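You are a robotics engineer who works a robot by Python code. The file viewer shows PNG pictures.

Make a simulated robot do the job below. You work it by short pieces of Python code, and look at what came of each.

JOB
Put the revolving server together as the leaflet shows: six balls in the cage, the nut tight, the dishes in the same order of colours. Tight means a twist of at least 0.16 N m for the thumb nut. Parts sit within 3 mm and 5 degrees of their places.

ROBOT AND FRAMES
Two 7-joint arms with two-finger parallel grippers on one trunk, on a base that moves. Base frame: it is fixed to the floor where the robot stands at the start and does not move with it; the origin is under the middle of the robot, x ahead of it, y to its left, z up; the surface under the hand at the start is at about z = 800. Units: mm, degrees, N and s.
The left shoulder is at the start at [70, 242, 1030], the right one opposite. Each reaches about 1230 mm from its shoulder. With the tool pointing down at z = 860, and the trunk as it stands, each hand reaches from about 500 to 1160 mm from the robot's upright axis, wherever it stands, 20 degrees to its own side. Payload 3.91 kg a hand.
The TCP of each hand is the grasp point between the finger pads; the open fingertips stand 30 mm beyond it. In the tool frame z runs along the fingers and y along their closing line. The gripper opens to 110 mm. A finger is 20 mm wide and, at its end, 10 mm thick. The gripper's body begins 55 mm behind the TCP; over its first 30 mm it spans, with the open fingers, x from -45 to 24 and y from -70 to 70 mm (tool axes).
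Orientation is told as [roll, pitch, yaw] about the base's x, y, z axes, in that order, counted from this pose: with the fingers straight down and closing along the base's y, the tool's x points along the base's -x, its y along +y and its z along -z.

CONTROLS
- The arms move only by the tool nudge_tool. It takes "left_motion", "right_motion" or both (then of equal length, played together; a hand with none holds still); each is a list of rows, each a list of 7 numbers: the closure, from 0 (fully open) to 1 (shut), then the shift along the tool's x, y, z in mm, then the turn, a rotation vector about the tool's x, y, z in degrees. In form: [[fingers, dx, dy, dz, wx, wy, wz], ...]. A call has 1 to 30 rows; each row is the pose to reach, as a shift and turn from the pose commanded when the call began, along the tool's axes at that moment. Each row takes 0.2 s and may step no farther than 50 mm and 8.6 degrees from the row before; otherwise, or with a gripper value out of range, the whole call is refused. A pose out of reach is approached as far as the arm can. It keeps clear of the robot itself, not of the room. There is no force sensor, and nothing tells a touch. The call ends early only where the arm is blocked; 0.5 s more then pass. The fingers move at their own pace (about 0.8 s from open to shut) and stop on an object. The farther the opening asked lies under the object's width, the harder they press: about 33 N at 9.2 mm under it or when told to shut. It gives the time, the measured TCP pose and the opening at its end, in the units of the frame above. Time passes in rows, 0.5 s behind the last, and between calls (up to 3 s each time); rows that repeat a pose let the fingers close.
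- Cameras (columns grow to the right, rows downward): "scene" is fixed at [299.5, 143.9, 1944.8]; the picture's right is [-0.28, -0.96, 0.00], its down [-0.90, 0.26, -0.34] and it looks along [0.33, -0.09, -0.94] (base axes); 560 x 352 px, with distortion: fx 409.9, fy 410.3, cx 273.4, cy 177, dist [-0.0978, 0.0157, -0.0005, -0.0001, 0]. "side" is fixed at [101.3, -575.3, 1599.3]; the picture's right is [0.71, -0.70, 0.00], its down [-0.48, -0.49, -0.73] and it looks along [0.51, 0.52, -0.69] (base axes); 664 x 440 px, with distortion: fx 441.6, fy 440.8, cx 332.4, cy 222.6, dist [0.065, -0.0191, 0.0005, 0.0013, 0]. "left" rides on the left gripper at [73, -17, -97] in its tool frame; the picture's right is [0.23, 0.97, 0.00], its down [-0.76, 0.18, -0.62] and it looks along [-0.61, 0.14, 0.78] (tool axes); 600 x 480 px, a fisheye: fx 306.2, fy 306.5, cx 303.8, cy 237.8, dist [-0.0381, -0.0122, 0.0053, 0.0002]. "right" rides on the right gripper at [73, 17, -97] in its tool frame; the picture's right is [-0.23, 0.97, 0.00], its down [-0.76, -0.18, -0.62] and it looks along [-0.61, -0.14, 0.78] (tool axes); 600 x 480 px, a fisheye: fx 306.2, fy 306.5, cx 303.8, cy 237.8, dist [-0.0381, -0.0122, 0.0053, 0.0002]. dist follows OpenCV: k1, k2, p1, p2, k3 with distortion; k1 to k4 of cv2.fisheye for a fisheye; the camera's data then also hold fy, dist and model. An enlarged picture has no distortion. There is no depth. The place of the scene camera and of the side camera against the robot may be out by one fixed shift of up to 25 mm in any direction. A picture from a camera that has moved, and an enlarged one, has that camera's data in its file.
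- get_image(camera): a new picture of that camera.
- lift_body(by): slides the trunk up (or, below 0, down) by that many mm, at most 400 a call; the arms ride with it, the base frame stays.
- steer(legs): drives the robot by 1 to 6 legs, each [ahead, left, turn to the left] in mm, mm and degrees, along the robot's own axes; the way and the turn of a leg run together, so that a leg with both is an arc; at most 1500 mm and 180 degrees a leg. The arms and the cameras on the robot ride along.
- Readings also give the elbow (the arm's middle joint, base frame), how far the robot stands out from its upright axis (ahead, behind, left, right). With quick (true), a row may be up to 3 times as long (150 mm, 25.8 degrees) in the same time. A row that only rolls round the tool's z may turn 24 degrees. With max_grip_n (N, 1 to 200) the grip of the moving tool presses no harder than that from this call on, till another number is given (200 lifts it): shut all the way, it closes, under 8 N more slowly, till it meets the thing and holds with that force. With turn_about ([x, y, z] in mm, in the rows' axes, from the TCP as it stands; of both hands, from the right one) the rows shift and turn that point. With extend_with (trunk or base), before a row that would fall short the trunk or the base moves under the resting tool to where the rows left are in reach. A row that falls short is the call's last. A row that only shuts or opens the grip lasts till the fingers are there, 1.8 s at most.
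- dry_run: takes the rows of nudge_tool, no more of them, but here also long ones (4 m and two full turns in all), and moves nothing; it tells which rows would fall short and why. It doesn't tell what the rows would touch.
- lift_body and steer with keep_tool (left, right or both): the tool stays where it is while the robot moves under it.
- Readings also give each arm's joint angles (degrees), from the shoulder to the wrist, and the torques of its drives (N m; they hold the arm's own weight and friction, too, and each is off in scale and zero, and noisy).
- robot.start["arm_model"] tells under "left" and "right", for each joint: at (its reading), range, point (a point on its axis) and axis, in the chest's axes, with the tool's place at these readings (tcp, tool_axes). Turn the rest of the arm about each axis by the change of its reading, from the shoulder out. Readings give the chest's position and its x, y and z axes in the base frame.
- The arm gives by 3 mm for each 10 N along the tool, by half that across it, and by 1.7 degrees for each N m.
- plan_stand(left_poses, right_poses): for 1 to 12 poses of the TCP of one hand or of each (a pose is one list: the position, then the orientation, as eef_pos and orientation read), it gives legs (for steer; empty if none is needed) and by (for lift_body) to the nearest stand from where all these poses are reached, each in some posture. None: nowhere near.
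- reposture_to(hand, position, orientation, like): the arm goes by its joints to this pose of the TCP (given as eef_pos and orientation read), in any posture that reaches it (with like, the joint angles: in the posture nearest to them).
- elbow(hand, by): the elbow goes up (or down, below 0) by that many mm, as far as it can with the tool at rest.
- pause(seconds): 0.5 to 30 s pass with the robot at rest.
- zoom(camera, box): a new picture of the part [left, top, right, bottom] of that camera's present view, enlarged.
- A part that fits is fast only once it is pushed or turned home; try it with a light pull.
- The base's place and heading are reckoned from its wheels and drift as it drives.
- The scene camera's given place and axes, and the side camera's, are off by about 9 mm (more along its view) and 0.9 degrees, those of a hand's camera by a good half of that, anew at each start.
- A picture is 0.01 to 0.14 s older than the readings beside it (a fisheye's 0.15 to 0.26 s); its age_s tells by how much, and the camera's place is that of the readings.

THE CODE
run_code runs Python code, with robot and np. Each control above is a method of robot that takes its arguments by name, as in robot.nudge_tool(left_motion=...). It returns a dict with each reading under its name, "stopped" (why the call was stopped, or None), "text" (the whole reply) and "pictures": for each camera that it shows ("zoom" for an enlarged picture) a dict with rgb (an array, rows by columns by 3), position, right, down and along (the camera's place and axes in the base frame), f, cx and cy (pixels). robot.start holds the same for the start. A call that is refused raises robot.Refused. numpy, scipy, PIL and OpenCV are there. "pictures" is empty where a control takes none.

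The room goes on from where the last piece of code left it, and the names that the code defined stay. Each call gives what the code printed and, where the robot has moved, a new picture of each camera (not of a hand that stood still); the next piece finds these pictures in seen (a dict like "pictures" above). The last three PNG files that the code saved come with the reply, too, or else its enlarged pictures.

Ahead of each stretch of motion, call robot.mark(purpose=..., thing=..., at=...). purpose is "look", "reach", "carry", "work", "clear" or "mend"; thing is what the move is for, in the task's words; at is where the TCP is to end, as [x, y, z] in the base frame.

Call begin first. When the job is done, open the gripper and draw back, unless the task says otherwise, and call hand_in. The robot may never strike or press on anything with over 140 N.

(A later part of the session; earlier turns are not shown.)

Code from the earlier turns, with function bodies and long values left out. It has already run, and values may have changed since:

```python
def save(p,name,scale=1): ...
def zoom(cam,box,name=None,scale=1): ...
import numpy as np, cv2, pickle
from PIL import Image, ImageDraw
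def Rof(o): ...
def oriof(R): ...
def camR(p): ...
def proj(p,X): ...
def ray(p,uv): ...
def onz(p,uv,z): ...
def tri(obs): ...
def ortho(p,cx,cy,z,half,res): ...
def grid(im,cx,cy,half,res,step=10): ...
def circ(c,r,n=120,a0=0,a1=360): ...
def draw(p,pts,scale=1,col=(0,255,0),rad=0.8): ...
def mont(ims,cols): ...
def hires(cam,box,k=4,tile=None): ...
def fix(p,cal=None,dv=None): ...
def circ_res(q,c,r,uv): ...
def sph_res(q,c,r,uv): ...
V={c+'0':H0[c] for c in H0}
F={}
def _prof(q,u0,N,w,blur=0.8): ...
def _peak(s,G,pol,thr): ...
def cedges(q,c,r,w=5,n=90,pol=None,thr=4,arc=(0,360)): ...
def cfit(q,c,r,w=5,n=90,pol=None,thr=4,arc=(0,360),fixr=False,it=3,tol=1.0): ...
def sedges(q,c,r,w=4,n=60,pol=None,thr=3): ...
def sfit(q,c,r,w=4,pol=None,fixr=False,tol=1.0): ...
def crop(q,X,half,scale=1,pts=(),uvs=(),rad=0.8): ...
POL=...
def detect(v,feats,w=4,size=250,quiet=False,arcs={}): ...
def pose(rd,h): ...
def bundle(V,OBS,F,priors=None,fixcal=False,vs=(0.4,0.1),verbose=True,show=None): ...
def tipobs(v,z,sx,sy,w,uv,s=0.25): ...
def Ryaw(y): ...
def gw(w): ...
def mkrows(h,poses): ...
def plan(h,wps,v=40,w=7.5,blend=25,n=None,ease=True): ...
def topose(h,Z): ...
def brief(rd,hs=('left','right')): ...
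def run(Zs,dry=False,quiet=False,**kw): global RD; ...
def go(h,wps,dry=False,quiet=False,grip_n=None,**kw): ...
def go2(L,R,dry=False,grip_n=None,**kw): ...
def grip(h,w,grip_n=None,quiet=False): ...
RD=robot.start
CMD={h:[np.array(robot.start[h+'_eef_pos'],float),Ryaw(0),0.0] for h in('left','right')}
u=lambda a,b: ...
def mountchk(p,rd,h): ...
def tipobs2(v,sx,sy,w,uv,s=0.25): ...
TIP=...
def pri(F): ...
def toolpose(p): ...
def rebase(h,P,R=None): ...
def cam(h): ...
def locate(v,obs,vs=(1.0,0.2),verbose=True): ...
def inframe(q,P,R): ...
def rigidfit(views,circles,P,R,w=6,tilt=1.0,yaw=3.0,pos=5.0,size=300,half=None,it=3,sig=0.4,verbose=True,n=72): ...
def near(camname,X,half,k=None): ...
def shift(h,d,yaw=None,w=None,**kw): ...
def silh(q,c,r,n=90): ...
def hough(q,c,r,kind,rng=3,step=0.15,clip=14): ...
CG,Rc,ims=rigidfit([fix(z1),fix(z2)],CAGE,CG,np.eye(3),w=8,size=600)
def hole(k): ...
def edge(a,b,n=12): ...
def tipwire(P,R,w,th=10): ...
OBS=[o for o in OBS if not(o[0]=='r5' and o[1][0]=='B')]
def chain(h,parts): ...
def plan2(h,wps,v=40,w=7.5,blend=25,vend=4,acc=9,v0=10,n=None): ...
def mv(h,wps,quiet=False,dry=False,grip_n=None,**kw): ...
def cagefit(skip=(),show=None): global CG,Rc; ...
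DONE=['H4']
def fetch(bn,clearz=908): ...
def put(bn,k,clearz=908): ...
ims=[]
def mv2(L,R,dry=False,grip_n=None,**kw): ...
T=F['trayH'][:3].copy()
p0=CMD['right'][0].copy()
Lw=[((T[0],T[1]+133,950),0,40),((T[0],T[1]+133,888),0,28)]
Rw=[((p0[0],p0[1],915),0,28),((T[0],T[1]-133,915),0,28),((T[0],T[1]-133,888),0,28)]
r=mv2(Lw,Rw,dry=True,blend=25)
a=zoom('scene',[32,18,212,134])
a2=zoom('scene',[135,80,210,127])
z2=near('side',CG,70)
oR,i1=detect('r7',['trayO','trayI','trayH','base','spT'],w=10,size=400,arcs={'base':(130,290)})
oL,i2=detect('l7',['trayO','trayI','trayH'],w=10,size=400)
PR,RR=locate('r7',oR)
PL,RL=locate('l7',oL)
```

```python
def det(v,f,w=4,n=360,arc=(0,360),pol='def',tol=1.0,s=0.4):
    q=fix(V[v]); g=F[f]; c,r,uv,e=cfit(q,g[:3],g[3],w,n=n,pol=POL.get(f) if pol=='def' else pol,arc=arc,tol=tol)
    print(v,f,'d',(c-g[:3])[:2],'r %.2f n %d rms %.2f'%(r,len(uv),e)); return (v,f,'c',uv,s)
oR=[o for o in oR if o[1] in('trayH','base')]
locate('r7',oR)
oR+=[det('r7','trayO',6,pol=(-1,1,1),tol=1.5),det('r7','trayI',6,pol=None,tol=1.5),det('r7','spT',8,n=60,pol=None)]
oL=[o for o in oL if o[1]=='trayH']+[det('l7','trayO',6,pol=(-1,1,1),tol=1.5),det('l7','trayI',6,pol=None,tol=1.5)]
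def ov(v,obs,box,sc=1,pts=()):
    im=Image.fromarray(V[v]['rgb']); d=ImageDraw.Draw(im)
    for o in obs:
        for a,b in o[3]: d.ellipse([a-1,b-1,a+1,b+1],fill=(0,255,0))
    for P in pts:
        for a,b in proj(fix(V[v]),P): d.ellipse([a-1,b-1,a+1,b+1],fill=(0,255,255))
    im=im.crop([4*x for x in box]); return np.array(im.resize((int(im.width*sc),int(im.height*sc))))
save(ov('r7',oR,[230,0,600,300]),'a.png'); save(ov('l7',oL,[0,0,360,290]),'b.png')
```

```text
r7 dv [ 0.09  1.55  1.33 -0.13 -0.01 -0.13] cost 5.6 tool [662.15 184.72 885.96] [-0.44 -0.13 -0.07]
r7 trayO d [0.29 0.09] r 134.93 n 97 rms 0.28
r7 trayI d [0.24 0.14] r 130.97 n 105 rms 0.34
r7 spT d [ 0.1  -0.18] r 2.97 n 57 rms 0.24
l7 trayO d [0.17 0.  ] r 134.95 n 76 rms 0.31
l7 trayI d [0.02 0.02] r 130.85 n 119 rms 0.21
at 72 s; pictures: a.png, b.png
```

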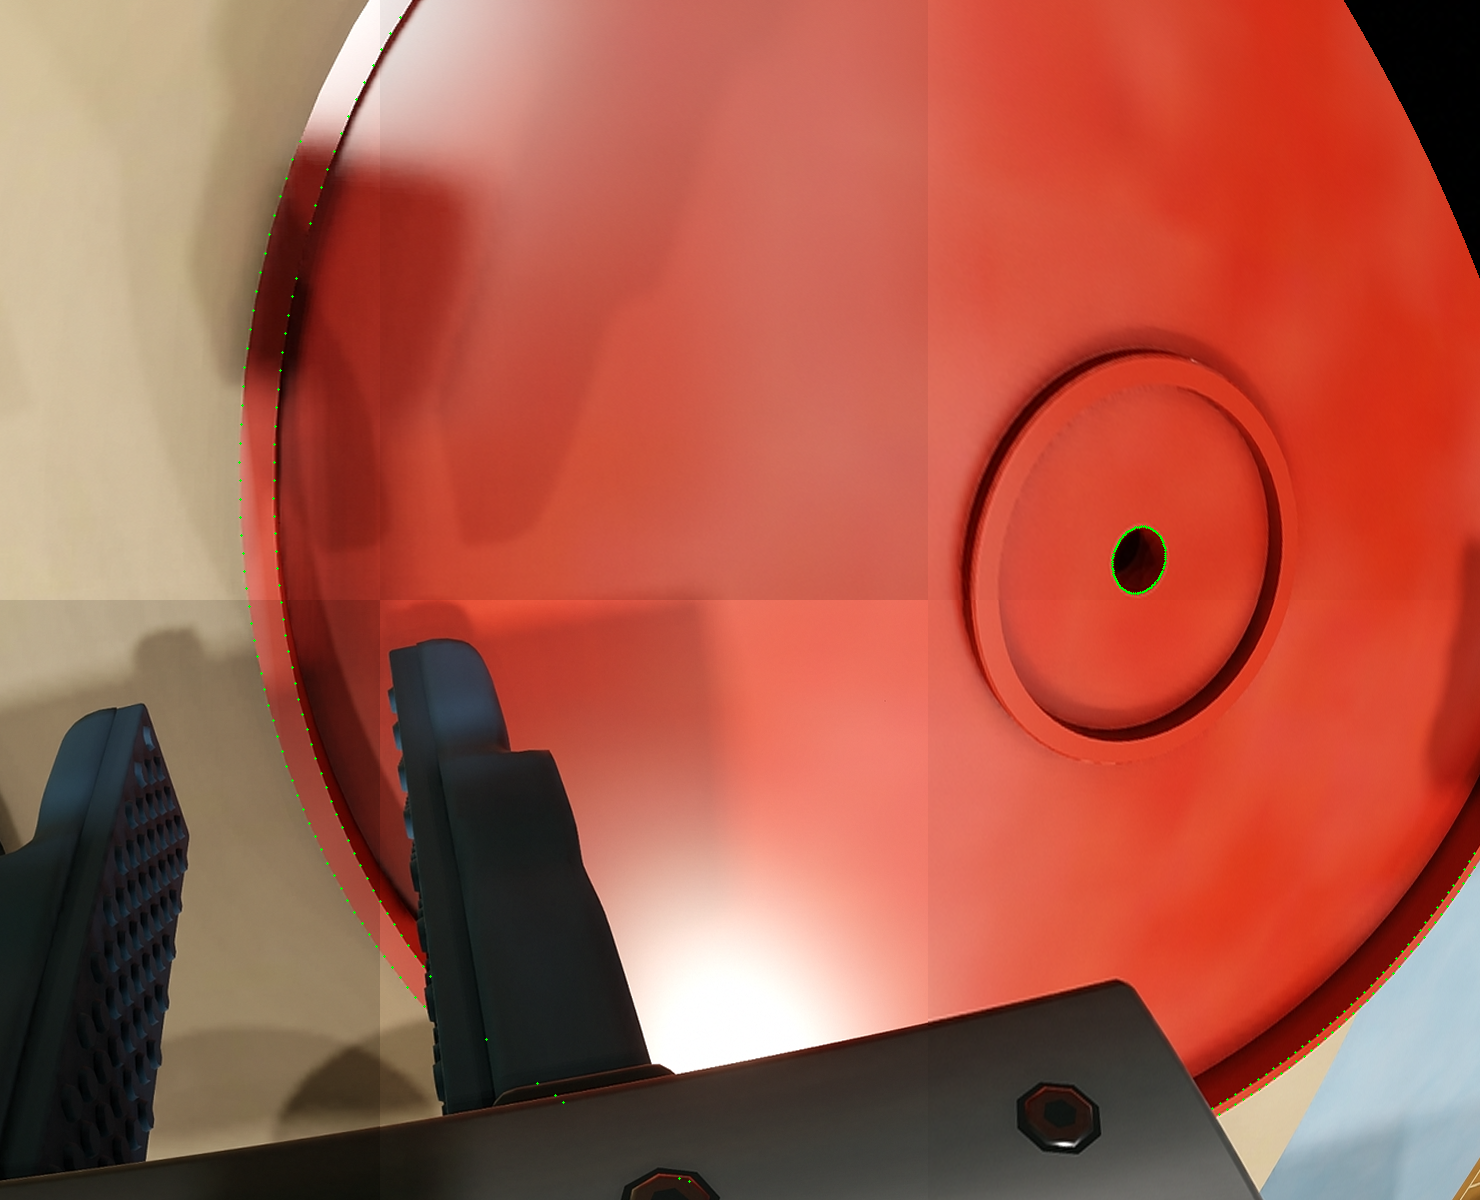

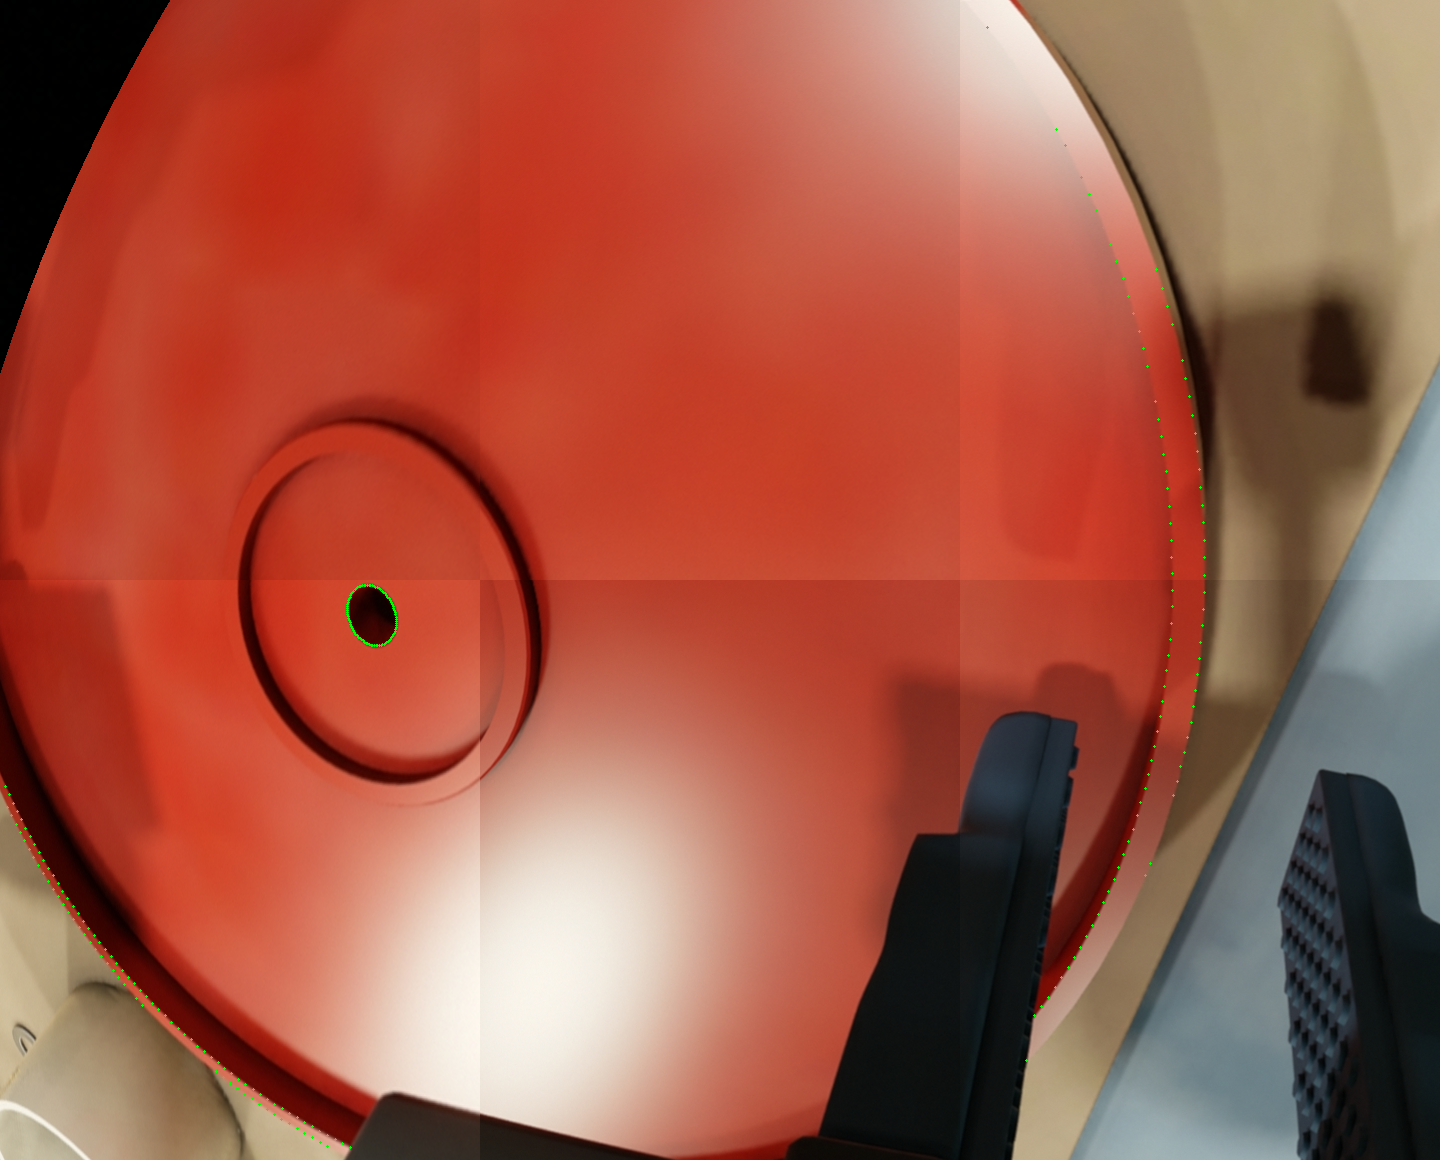

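```python
TIP+=[tipobs2('l7',1,-1,28,(1077,722)),tipobs2('l7',1,1,28,(1319,769)),tipobs2('l7',-1,1,28,(1277,903)),
      tipobs2('r7',1,-1,27.6,(146+920,703)),tipobs2('r7',-1,-1,27.6,(189+920,836)),tipobs2('r7',1,1,27.6,(389+920,649))]
OBS+=oR+oL
bundle(V,OBS+TIP,F,pri,vs=(0.8,0.12),show=['tip','base','spT','washO','B1','trayH','trayO','nutH'])
PR,RR=toolpose(V['r7']); PL,RL=toolpose(V['l7']); print(PR,oriof(RR),PL,oriof(RL))
```

```text
cost 61.97863906443353 prior 17.722386654579704
scene [12.83  1.02  8.96  0.25 -0.18 -0.2 ] +- [2.1  2.65 1.07 0.13 0.1  0.06]
side [ 3.82 14.6  -5.63 -0.79  0.18 -0.04] +- [1.74 1.76 1.1  0.08 0.08 0.07]
left [ 1.84 -2.53 -4.4   0.24  0.22  0.42] +- [0.3  0.4  0.6  0.11 0.1  0.08]
right [ 2.7   3.58  0.8   0.11 -0.36 -0.11] +- [0.22 0.34 0.6  0.08 0.08 0.07]
l7 [-0.97  0.12 -1.12  0.06  0.03 -0.04]
left0 [-0.73 -0.1   0.47  0.02  0.1  -0.01]
r1 [ 0.6  -0.45 -0.98 -0.01 -0.04 -0.07]
r4 [-0.11 -0.26 -0.89 -0.    0.06 -0.01]
r5 [ 1.39  0.41  0.72  0.06 -0.1  -0.06]
r7 [ 0.5   0.7   1.39 -0.05  0.03 -0.05]
right0 [-0.67 -0.39  0.44  0.02 -0.01  0.04]
B1 [881.01  71.99 821.6    8.99] +- [0.56 0.46 0.79 0.05]
base [695.06  40.24 823.95  80.86] +- [0.45 0.37 0.72 0.11]
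nutH [823.51  43.6  825.42   4.09] +- [0.5  0.4  0.77 0.08]
spT [695.05  40.24 865.36   2.96] +- [0.45 0.37 0.71 0.02]
tip [ 9.78  0.87 30.03] +- [0.08 0.13 0.39]
trayH [664.75 316.43 833.89   5.57] +- [0.53 0.4  0.72 0.04]
trayO [664.75 316.45 843.92 134.92] +- [0.53 0.4  0.73 0.11]
washO [844.64  87.39 813.41   9.88] +- [0.67 0.56 0.99 0.12]
  big l7 tip 3.4
[662.52 184.11 885.95] [-0.36 -0.09  0.02] [662.23 451.36 890.09] [-0.09  0.03 -0.19]
at 72 s; pictures: none, as the robot has not moved
```

```python
T=F['trayH'][:3].copy()
rebase('right',PR+[0.4,-0.3,0]); rebase('left',PL+[0.4,-0.3,0])
mv2([((T[0],T[1]+133,878),0,20),((T[0],T[1]+133,865.7),0,14)],[((T[0],T[1]-133,878),0,20),((T[0],T[1]-133,865.7),0,14)],v=10,v0=5,vend=2.5,acc=5,blend=4)
V['r8']=hires('right',[260,20,590,270],tile=(170,130)); V['l8']=hires('left',[20,20,340,270],tile=(160,130))
oR=[det('r8','trayH',10,n=90),det('r8','trayO',10,pol=(-1,1,1),tol=1.5)]; PR,RR=locate('r8',oR)
oL=[det('l8','trayH',10,n=90),det('l8','trayO',10,pol=(-1,1,1),tol=1.5)]; PL,RL=locate('l8',oL)
save(mont([ov('r8',oR,[230,100,400,270]),ov('l8',oL,[200,100,370,270])],2),'a.png')
```

```text
left t 73.7 pos [666.2 449.4 865.2] ori [0.1, 0.2, -0.1] w 13.6 err [ 1.45 -0.03 -0.5 ]
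    q [96.0, 73.3, -92.3, 115.1, 92.6, -92.5, 41.7] tq [26.78, -0.79, 20.16, -3.99, 0.25, -0.1, -0.19]
right t 73.7 pos [665.  183.7 866.2] ori [-0.1, -0.1, -0.1] w 14.7 err [0.25 0.27 0.5 ]
    q [88.8, 11.7, -84.2, 100.5, -90.7, 95.5, -91.2] tq [52.34, -1.56, 15.34, -1.11, 0.21, -0.01, -0.25]
r8 trayH d [-0.99 -0.92] r 5.56 n 90 rms 0.13
r8 trayO d [-6.08 -2.48] r 136.57 n 33 rms 0.60
r8 dv [-1.    2.58 -3.71 -0.02 -1.48  0.12] cost 36.0 tool [666.64 187.1  862.75] [-0.1  -1.56  0.22]
l8 trayH d [ 2.19 -1.51] r 5.57 n 90 rms 0.17
l8 trayO d [-0.58 -0.57] r 134.15 n 40 rms 0.75
l8 dv [-4.03  1.   -2.03  0.   -1.03 -0.04] cost 42.6 tool [664.26 448.55 865.37] [ 0.21 -0.99 -0.11]
at 74 s; pictures: scene, right, left, side, a.png
```

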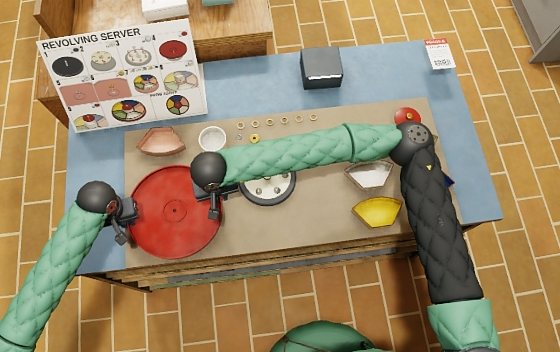

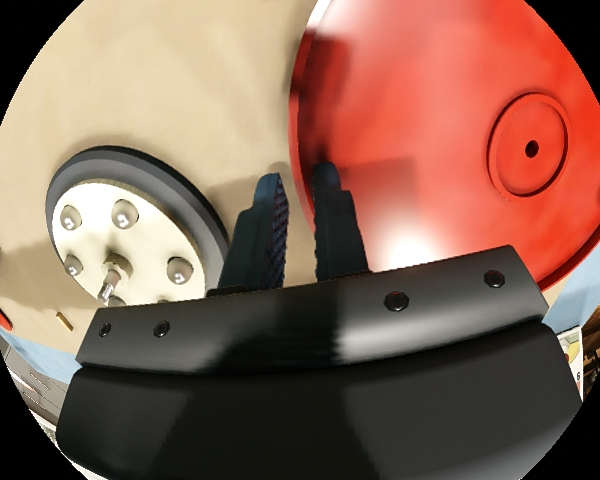

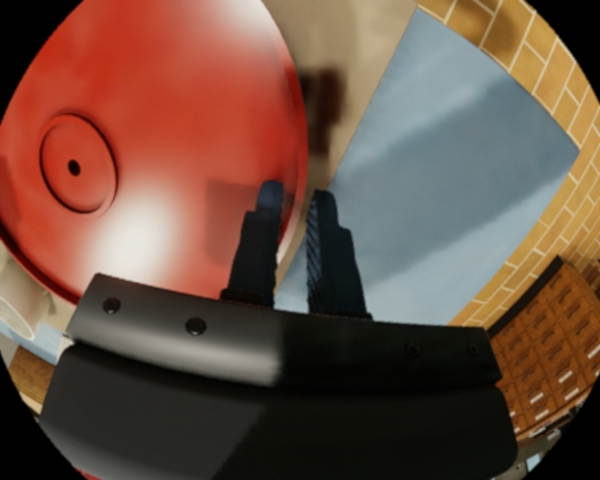

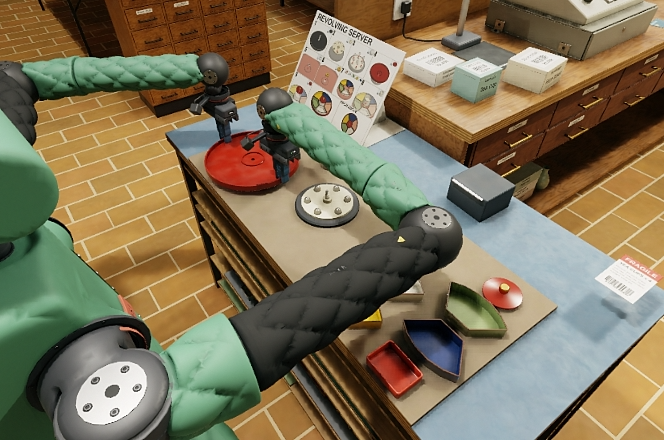

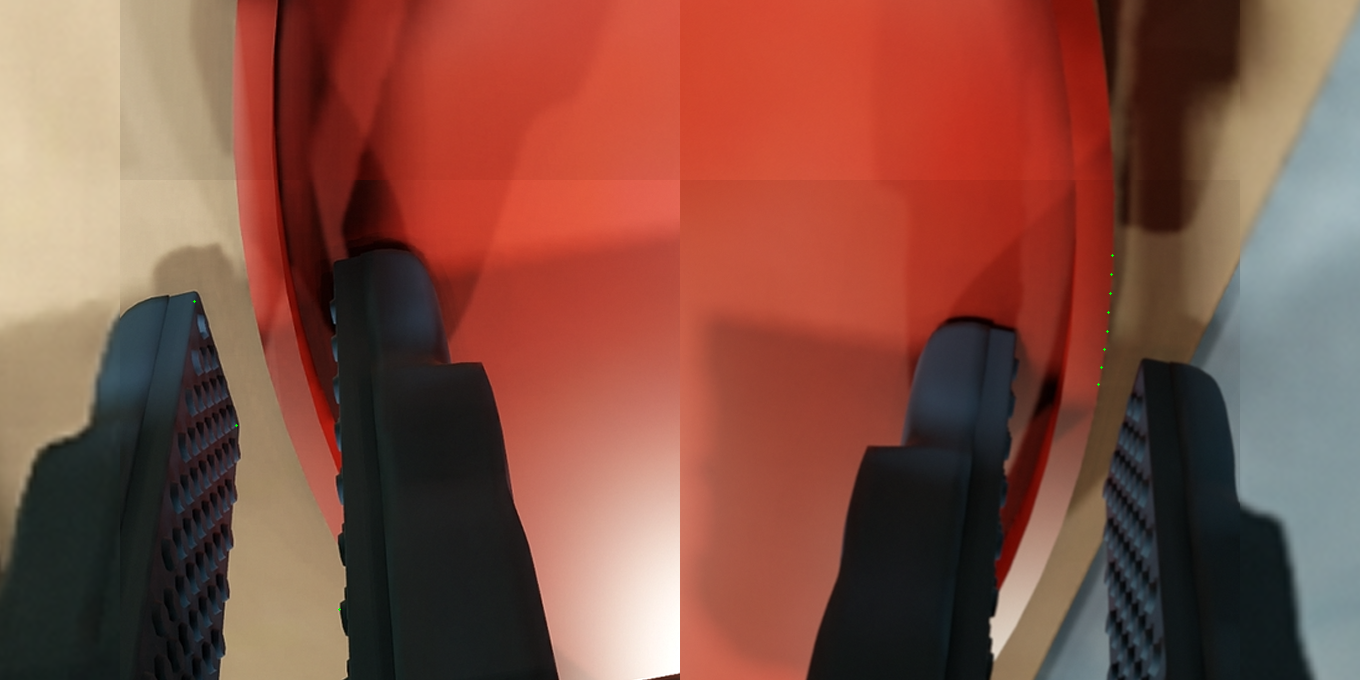

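```python
for v in('r8','l8'):
    V[v].pop('dv',None)
    o=[det(v,'trayH',10,n=90)]; locate(v,o,vs=(1,0.1))
    o+=[det(v,'trayO',5,pol=(-1,1,1),tol=1.5),det(v,'trayI',5,pol=None,tol=1.5)]; locate(v,o,vs=(1,0.1))
r=grip(['left','right'],0,grip_n=200)
```

```text
r8 trayH d [-0.99 -0.92] r 5.56 n 90 rms 0.13
r8 dv [ 0.69  0.46  0.44  0.02 -0.01 -0.01] cost 0.6 tool [665.84 184.88 865.  ] [-0.06 -0.09  0.1 ]
r8 trayO d [-3.89 -1.51] r 136.16 n 32 rms 0.62
r8 trayI d [-0.17  0.76] r 131.86 n 46 rms 0.65
r8 dv [ 0.05  0.42 -0.38  0.12 -0.35  0.  ] cost 118.6 tool [665.78 185.03 864.58] [ 0.04 -0.43  0.11]
l8 trayH d [ 2.19 -1.51] r 5.57 n 90 rms 0.17
l8 dv [-1.77  0.94 -0.54  0.02  0.02 -0.01] cost 2.1 tool [664.74 448.56 865.5 ] [ 0.22  0.06 -0.08]
l8 trayO d [-0.18  0.38] r 134.42 n 36 rms 0.46
l8 trayI d [-0.19  0.46] r 130.34 n 73 rms 0.57
l8 dv [-2.11  1.09 -0.73 -0.02 -0.13 -0.01] cost 8.9 tool [664.64 448.64 865.48] [ 0.18 -0.08 -0.08]
left t 74.3 pos [665.8 449.2 865.4] ori [0.0, -0.1, -0.3] w 2.8 err [ 1.05 -0.23 -0.3 ]
    q [96.0, 73.4, -92.2, 115.3, 92.5, -92.1, 41.6] tq [26.97, -1.66, 19.92, -4.86, -0.09, 0.12, -0.02]
right t 74.3 pos [667.2 184.4 866.6] ori [0.0, -0.1, -0.2] w 3.2 err [2.45 0.97 0.9 ]
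    q [88.8, 11.7, -84.1, 100.4, -90.7, 95.5, -91.1] tq [50.41, -1.28, 13.99, 0.31, 0.8, 0.41, -0.43]
at 74 s; pictures: scene, right, left, side
```

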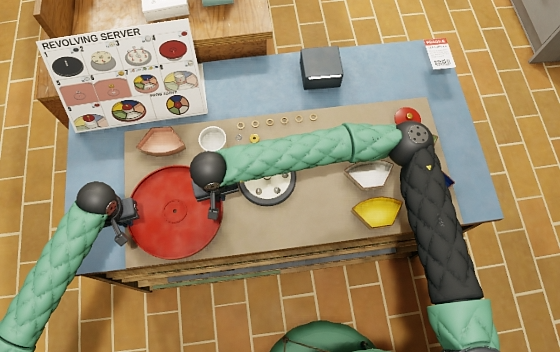

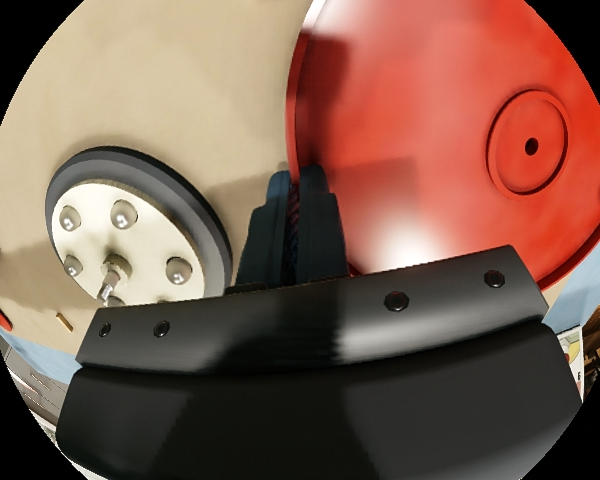

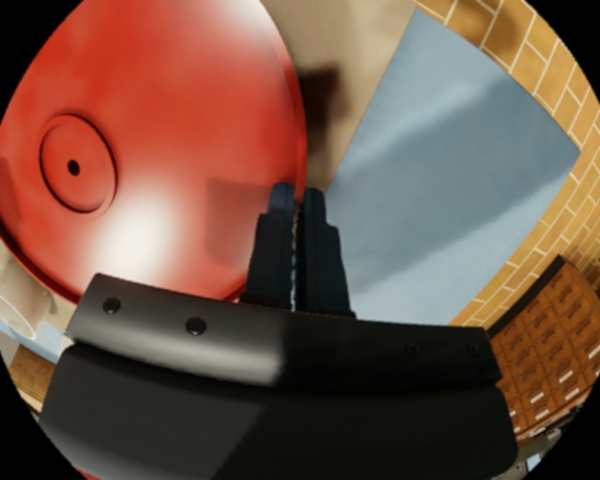

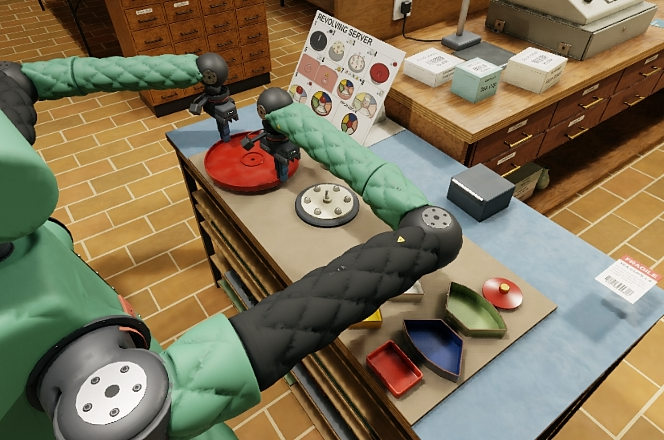

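```python
sp=F['spT'][:3]; print('nut',np.linalg.norm(F['nutH'][:2]-sp[:2]),'washer',np.linalg.norm(F['washO'][:2]-sp[:2]),'cup',np.linalg.norm(F['cupO'][:2]-sp[:2]))
n=F['nutH'][:3]
ims=[grid(ortho(fix(V[v]),n[0],n[1],n[2],22,22/300),n[0],n[1],22,22/300,5) for v in('r5','side0','scene0')]
save(mont(ims,3),'a.png')
im=ortho(fix(V['scene0']),720,-30,812,260,0.45); im=grid(im,720,-30,260,0.45,50)
I=Image.fromarray(im); d=ImageDraw.Draw(I); nn=im.shape[0]
for x,y,_ in np.r_[circ(sp,135,200),circ([812,-95,0],15,40)]:
    r_,c_=(720-x)/0.45+(nn-1)/2,(-30-y)/0.45+(nn-1)/2; d.ellipse([c_-1,r_-1,c_+1,r_+1],fill=(255,0,0))
I.save('b.png')
```

```text
nut 128.5000379178881 washer 156.847772763377 cup 188.774493964867
at 74 s; pictures: a.png, b.png
```

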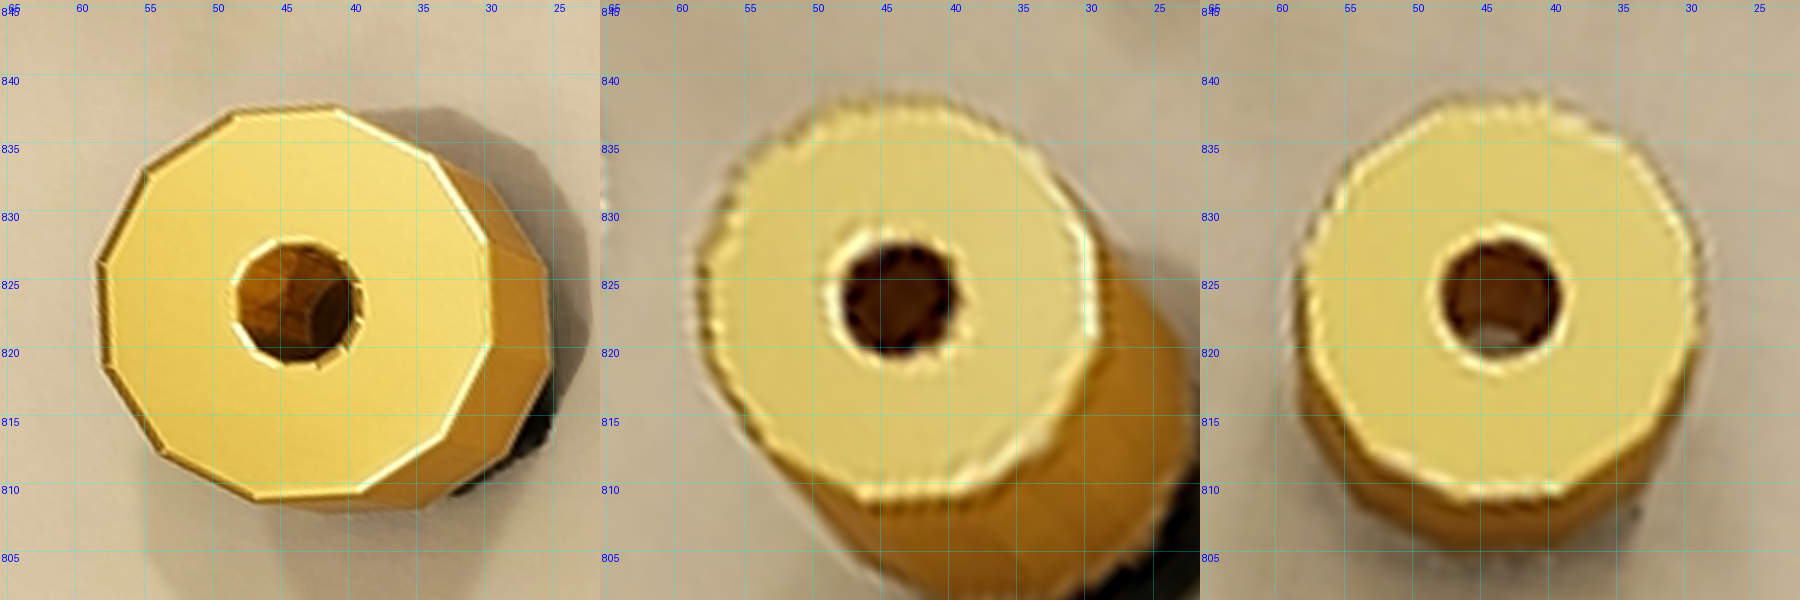

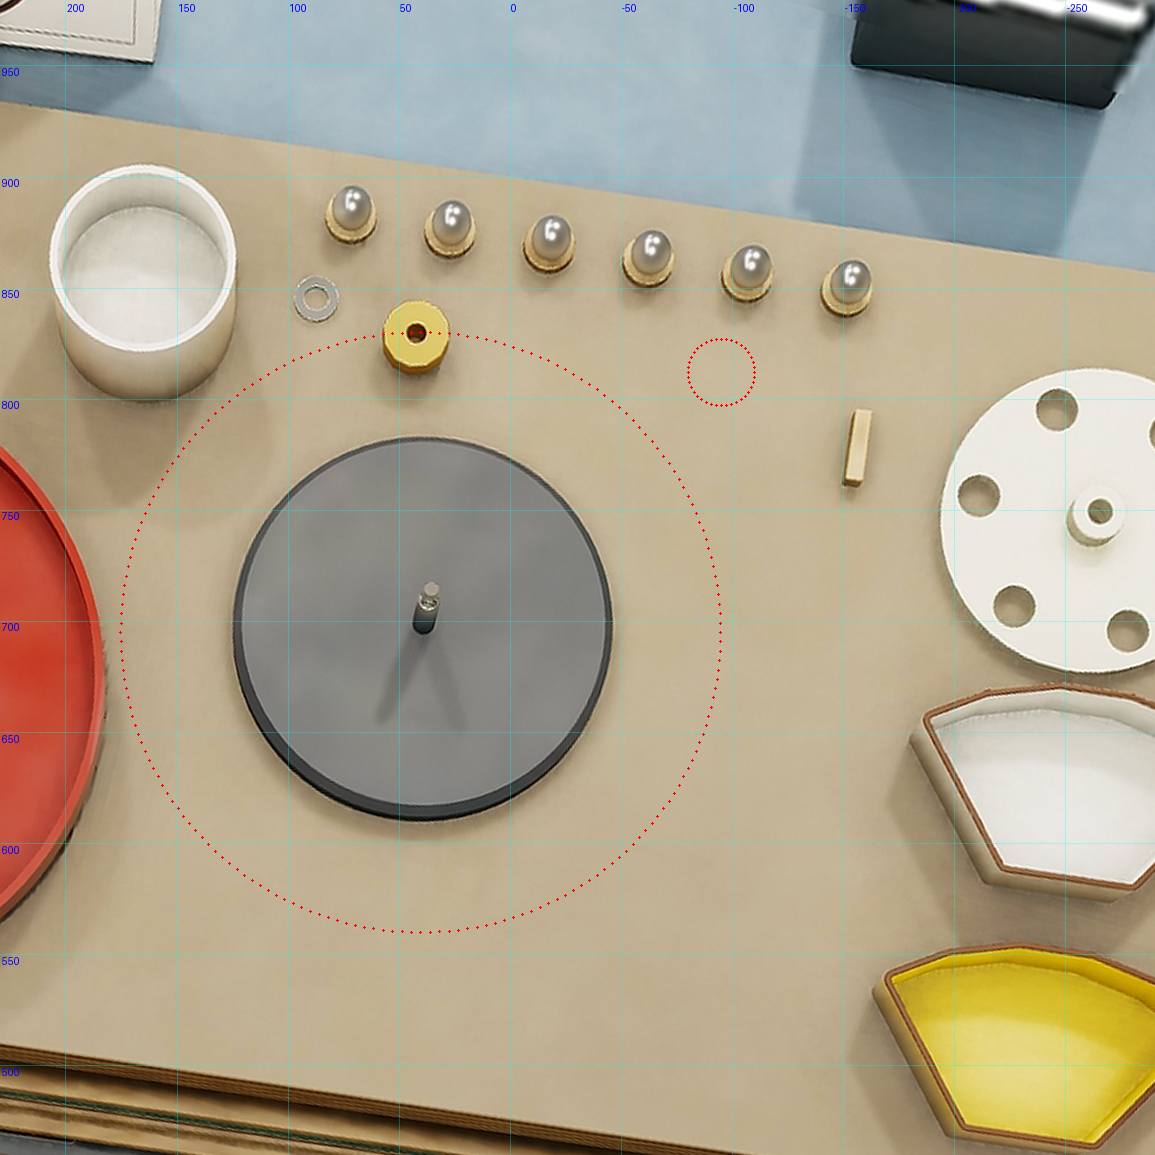

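```python
p0=CMD['right'][0].copy(); n=F['nutH'][:3].copy()
robot.mark(purpose='clear',thing='tray',at=[p0[0],p0[1],905])
grip('right',16,quiet=True)
robot.mark(purpose='reach',thing='thumb nut',at=[n[0],n[1],847])
mv('right',[((p0[0],p0[1],912),0,18),((n[0],n[1],912),4,42),((n[0],n[1],847),4,40)],blend=[18,32],v=42)
z3=near('right',n,35); z2=near('side',n,30); save(mont([z3['rgb'],z2['rgb']],2),'a.png')
```

```text
right t 77.7 pos [822.7  43.2 848.6] ori [-0.4, 0.1, 4.0] w 41.2 err [-0.81 -0.4   1.6 ]
    q [87.7, 21.1, -84.6, 88.6, -92.8, 94.5, -116.6] tq [56.25, -0.61, 15.01, -0.71, 0.27, -0.02, -0.24]
at 78 s; pictures: scene, right, side, a.png
```

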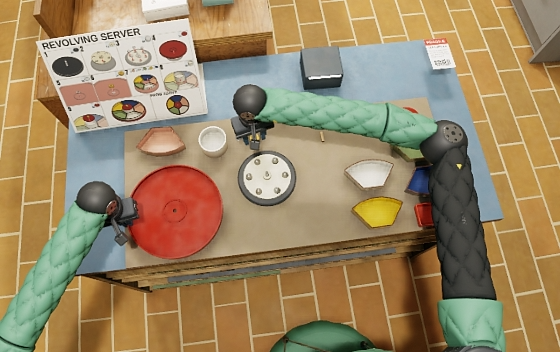

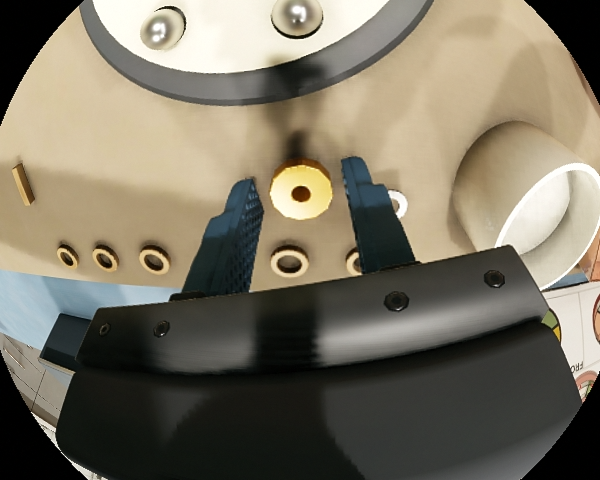

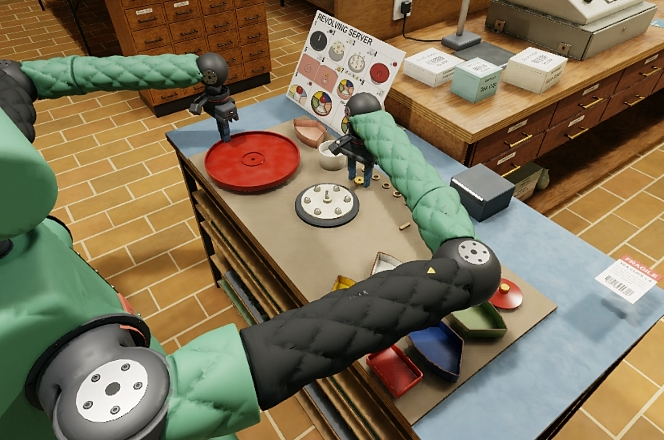

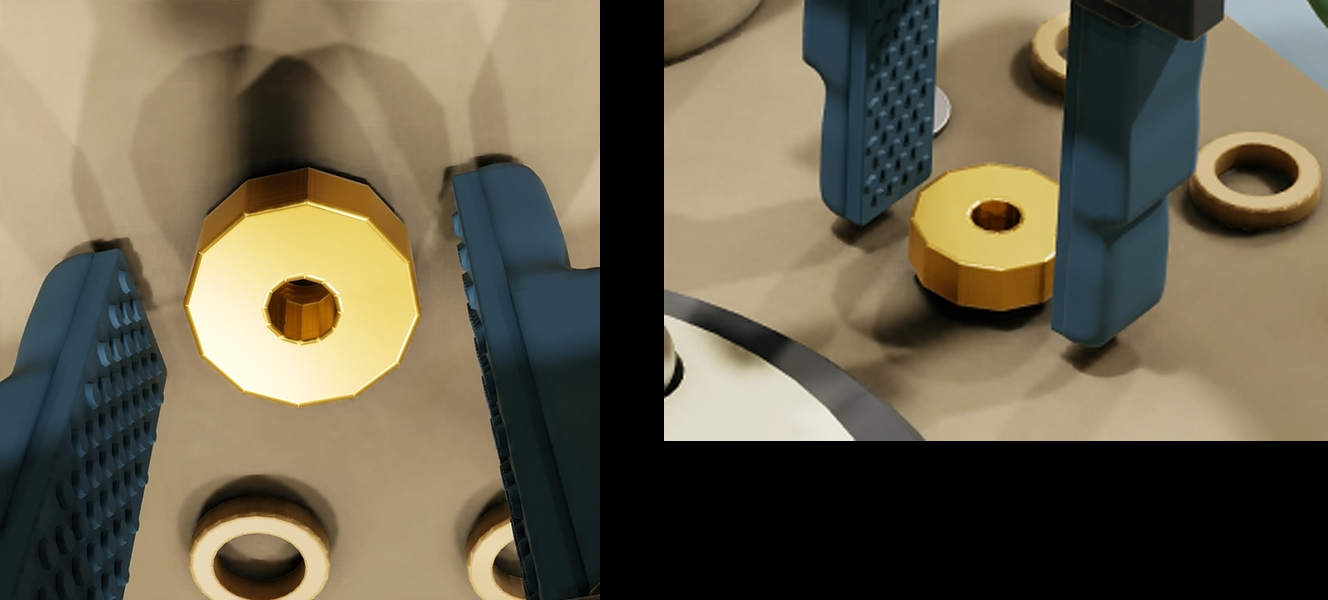

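```python
V['r9']=hires('right',[40,0,600,300],tile=(140,150))
r=grip('right',0,grip_n=20)
if 27<r['right_grip_width']<30.5:
    N2=np.array([812,-95.])
    robot.mark(purpose='carry',thing='thumb nut',at=[812,-95,847])
    mv('right',[((n[0],n[1],868),4,None),((812,-95,868),4,None),((812,-95,846.8),4,None)],blend=[10,10],v=32,vend=3)
    z3=near('right',[812,-95,825],35); z2=near('side',[812,-95,820],30); save(mont([z3['rgb'],z2['rgb']],2),'a.png')
```

```text
right t 78.8 pos [824.2  45.2 849.3] ori [-0.3, 0.2, 4.0] w 28.2 err [0.69 1.6  2.3 ]
    q [87.6, 21.1, -84.5, 88.4, -92.7, 94.4, -116.8] tq [56.04, -1.78, 15.51, -0.8, 0.36, 0.05, -0.28]
right t 80.9 pos [812.1 -94.2 848.6] ori [-0.3, 0.2, 4.0] w 28.2 err [0.1 0.8 1.8]
    q [86.8, 34.5, -83.5, 96.7, -92.4, 94.8, -122.0] tq [53.06, -0.05, 15.13, -0.7, 0.27, -0.05, -0.28]
at 81 s; pictures: scene, right, side, a.png
```

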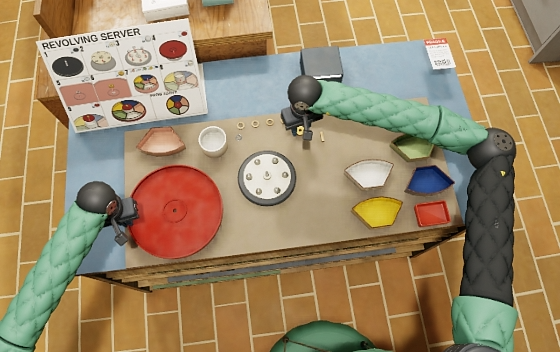

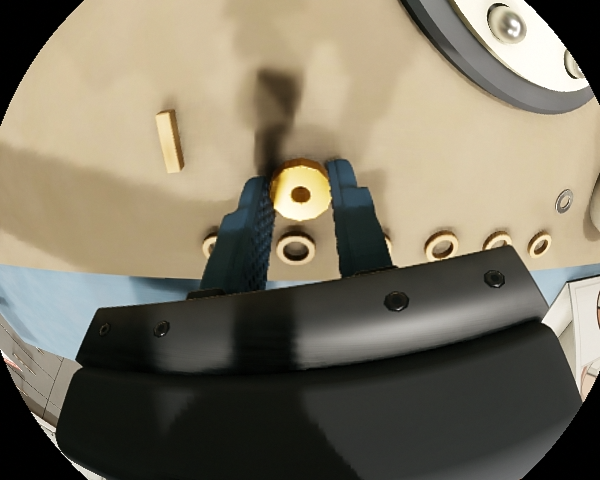

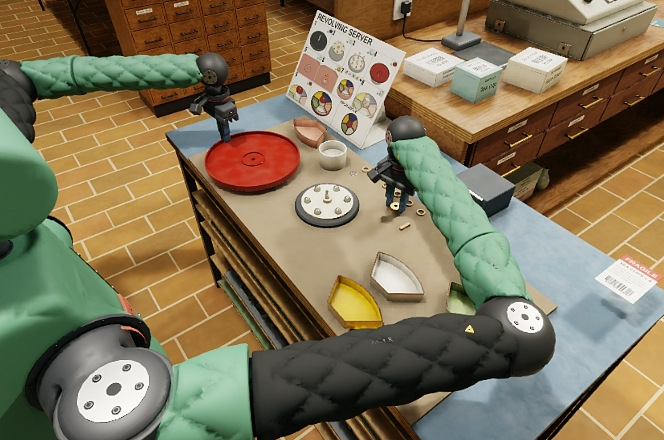

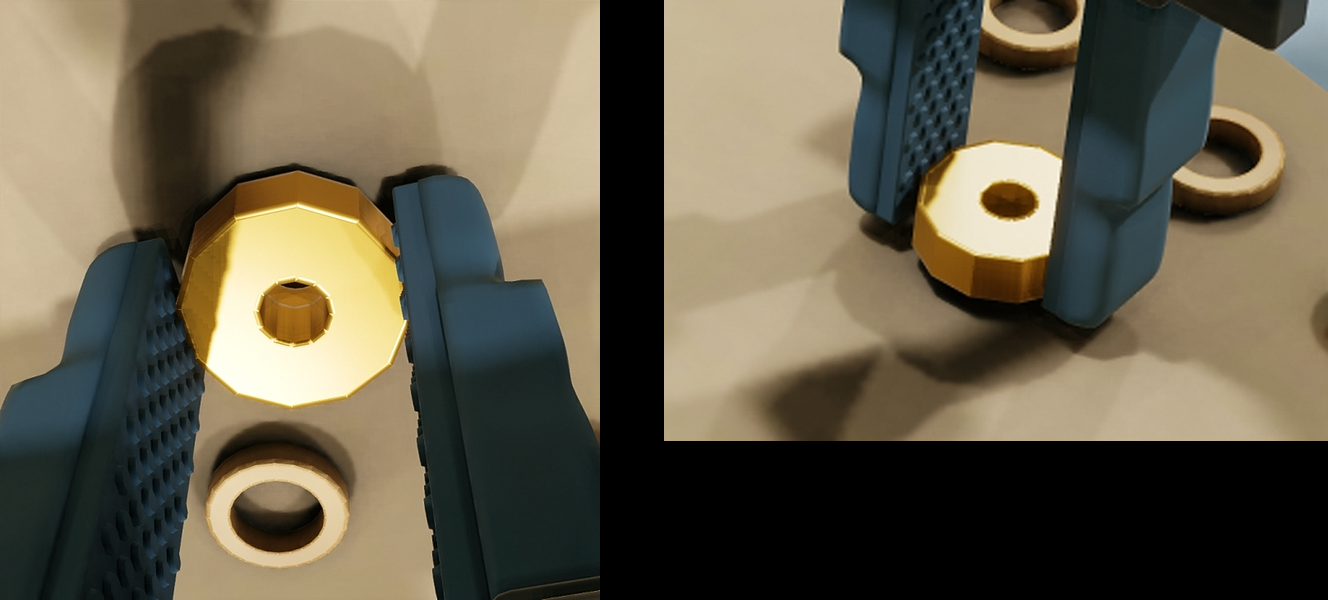

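```python
T=F['trayH'][:3]
for zz in(2.5,3,3.5,4):
    print(zz,[np.r_[cfit(fix(V[v]),T+[0,0,zz],30,4,pol=(1,0,0))[0][:2]-T[:2],cfit(fix(V[v]),T+[0,0,zz],30,4,pol=(1,0,0))[1]] for v in('r7','l7','scene0','side0')])
TRAY={'H':((0,0,0),5.55,(1,0,0)),'O':((0,0,10),135,(-1,1,1)),'I':((0,0,10),131,(1,0,0)),'ri':((0,0,3),30,(1,0,0))}
def trayfit(X,R=np.eye(3),w=6,name='a.png',tilt=1.0):
    z1=near('scene',X,145); z2=near('side',X,125); z3=near('scene',X,45); z4=near('side',X,45)
    big={k:TRAY[k] for k in('O','I')}; sm={k:TRAY[k] for k in('H','ri')}
    qs=[fix(z) for z in(z1,z2,z3,z4)]
    P,R,ims=rigidfit(qs,[big,big,sm,sm],X,R,w=w,size=500,half=150,yaw=0.01,tilt=tilt,n=120)
    ims=ims[:2]+[crop(q,P,42,500,pts=[P+circ([0,0,0],5.55,40)@R.T,P+circ([0,0,3],30,80)@R.T]) for q in qs[2:]]
    save(mont(ims,4),name); return P,R
Tp,TR=trayfit(T)
```

```text
2.5 [array([ 0.71,  1.15, 30.25]), array([ 0.71, -1.07, 30.19]), array([ 0.57,  0.34, 30.09]), array([ 1.06,  1.77, 30.05])]
3 [array([ 0.46,  0.76, 30.15]), array([ 0.44, -0.67, 30.09]), array([ 0.4 ,  0.25, 30.08]), array([ 0.68,  1.17, 30.03])]
3.5 [array([ 0.22,  0.37, 30.05]), array([ 0.18, -0.27, 29.99]), array([ 0.23,  0.17, 30.06]), array([ 0.31,  0.57, 30.01])]
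4 [array([-0.02, -0.01, 29.95]), array([-0.1 ,  0.12, 29.89]), array([ 0.07,  0.08, 30.05]), array([-0.07, -0.03, 29.99])]
  inliers 177 / 189 rms 0.23
  inliers 163 / 174 rms 0.23
  inliers 214 / 217 rms 0.51
  inliers 132 / 142 rms 0.37
P [665.33 316.01 833.65] rot [0.03 0.03 0.  ]
at 81 s; pictures: a.png
```

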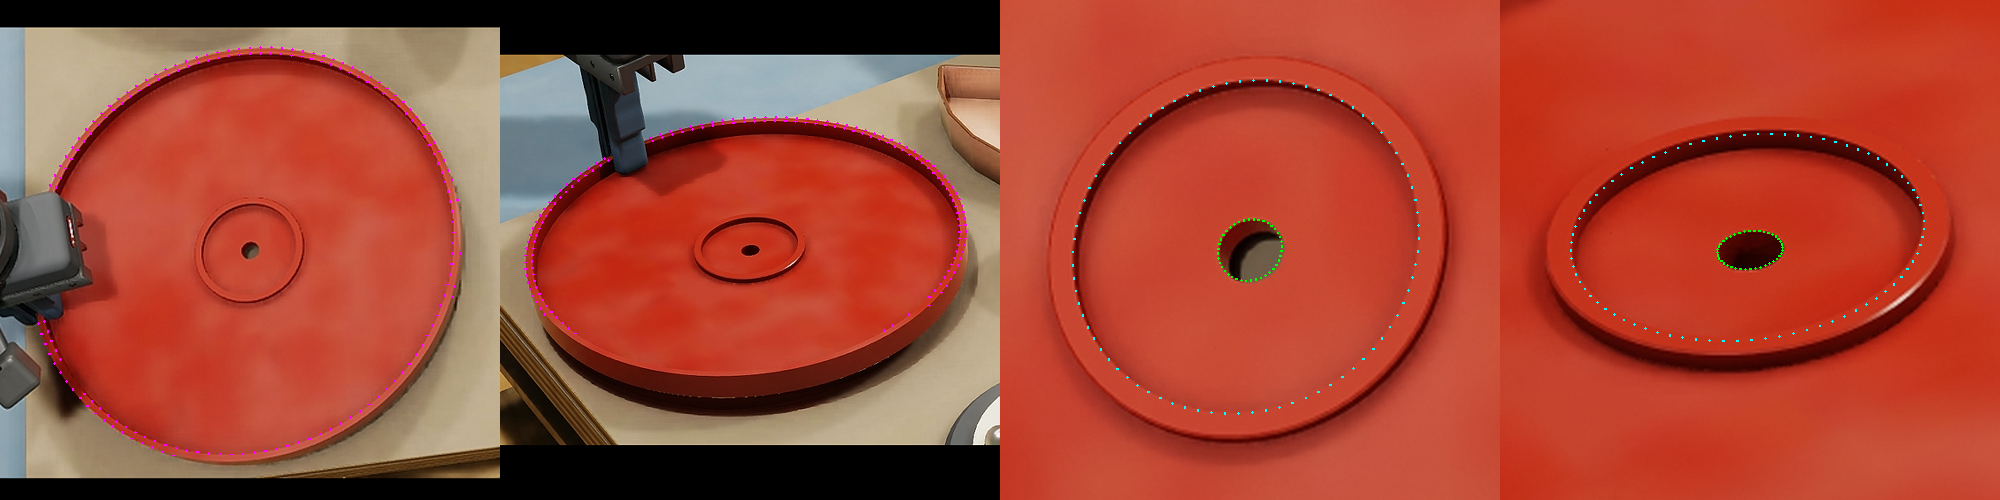

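```python
TRAY['ri']=((0,0,4),30,(1,0,0))
p0=CMD['right'][0].copy()
robot.mark(purpose='clear',thing='thumb nut',at=[812,-95,900])
grip('right',38,quiet=True)
robot.mark(purpose='reach',thing='tray',at=[664.6,182.6,866.2])
mv('right',[((p0[0],p0[1],918),4,38),((664.6,182.6,918),0,24),((664.6,182.6,866.2),0,18)],blend=[35,25],v=42)
Tp,TR=trayfit(Tp,name='b.png')
z3=near('right',[664.6,182.6,840],35); z2=near('side',[664.6,182.6,840],30); save(mont([z3['rgb'],z2['rgb']],2),'a.png')
```

```text
right t 84.9 pos [665.4 182.8 866. ] ori [-0.1, 0.0, 0.3] w 18.5 err [ 0.8  0.2 -0.2]
    q [89.3, 11.9, -84.7, 100.5, -90.3, 95.0, -91.6] tq [52.15, -1.8, 14.73, -1.45, 0.27, -0.05, -0.22]
  inliers 143 / 149 rms 0.27
  inliers 102 / 109 rms 0.25
  inliers 221 / 221 rms 0.38
  inliers 198 / 201 rms 0.35
P [665.34 316.13 833.74] rot [-0.02  0.02 -0.  ]
at 85 s; pictures: scene, right, side, b.png, a.png
```

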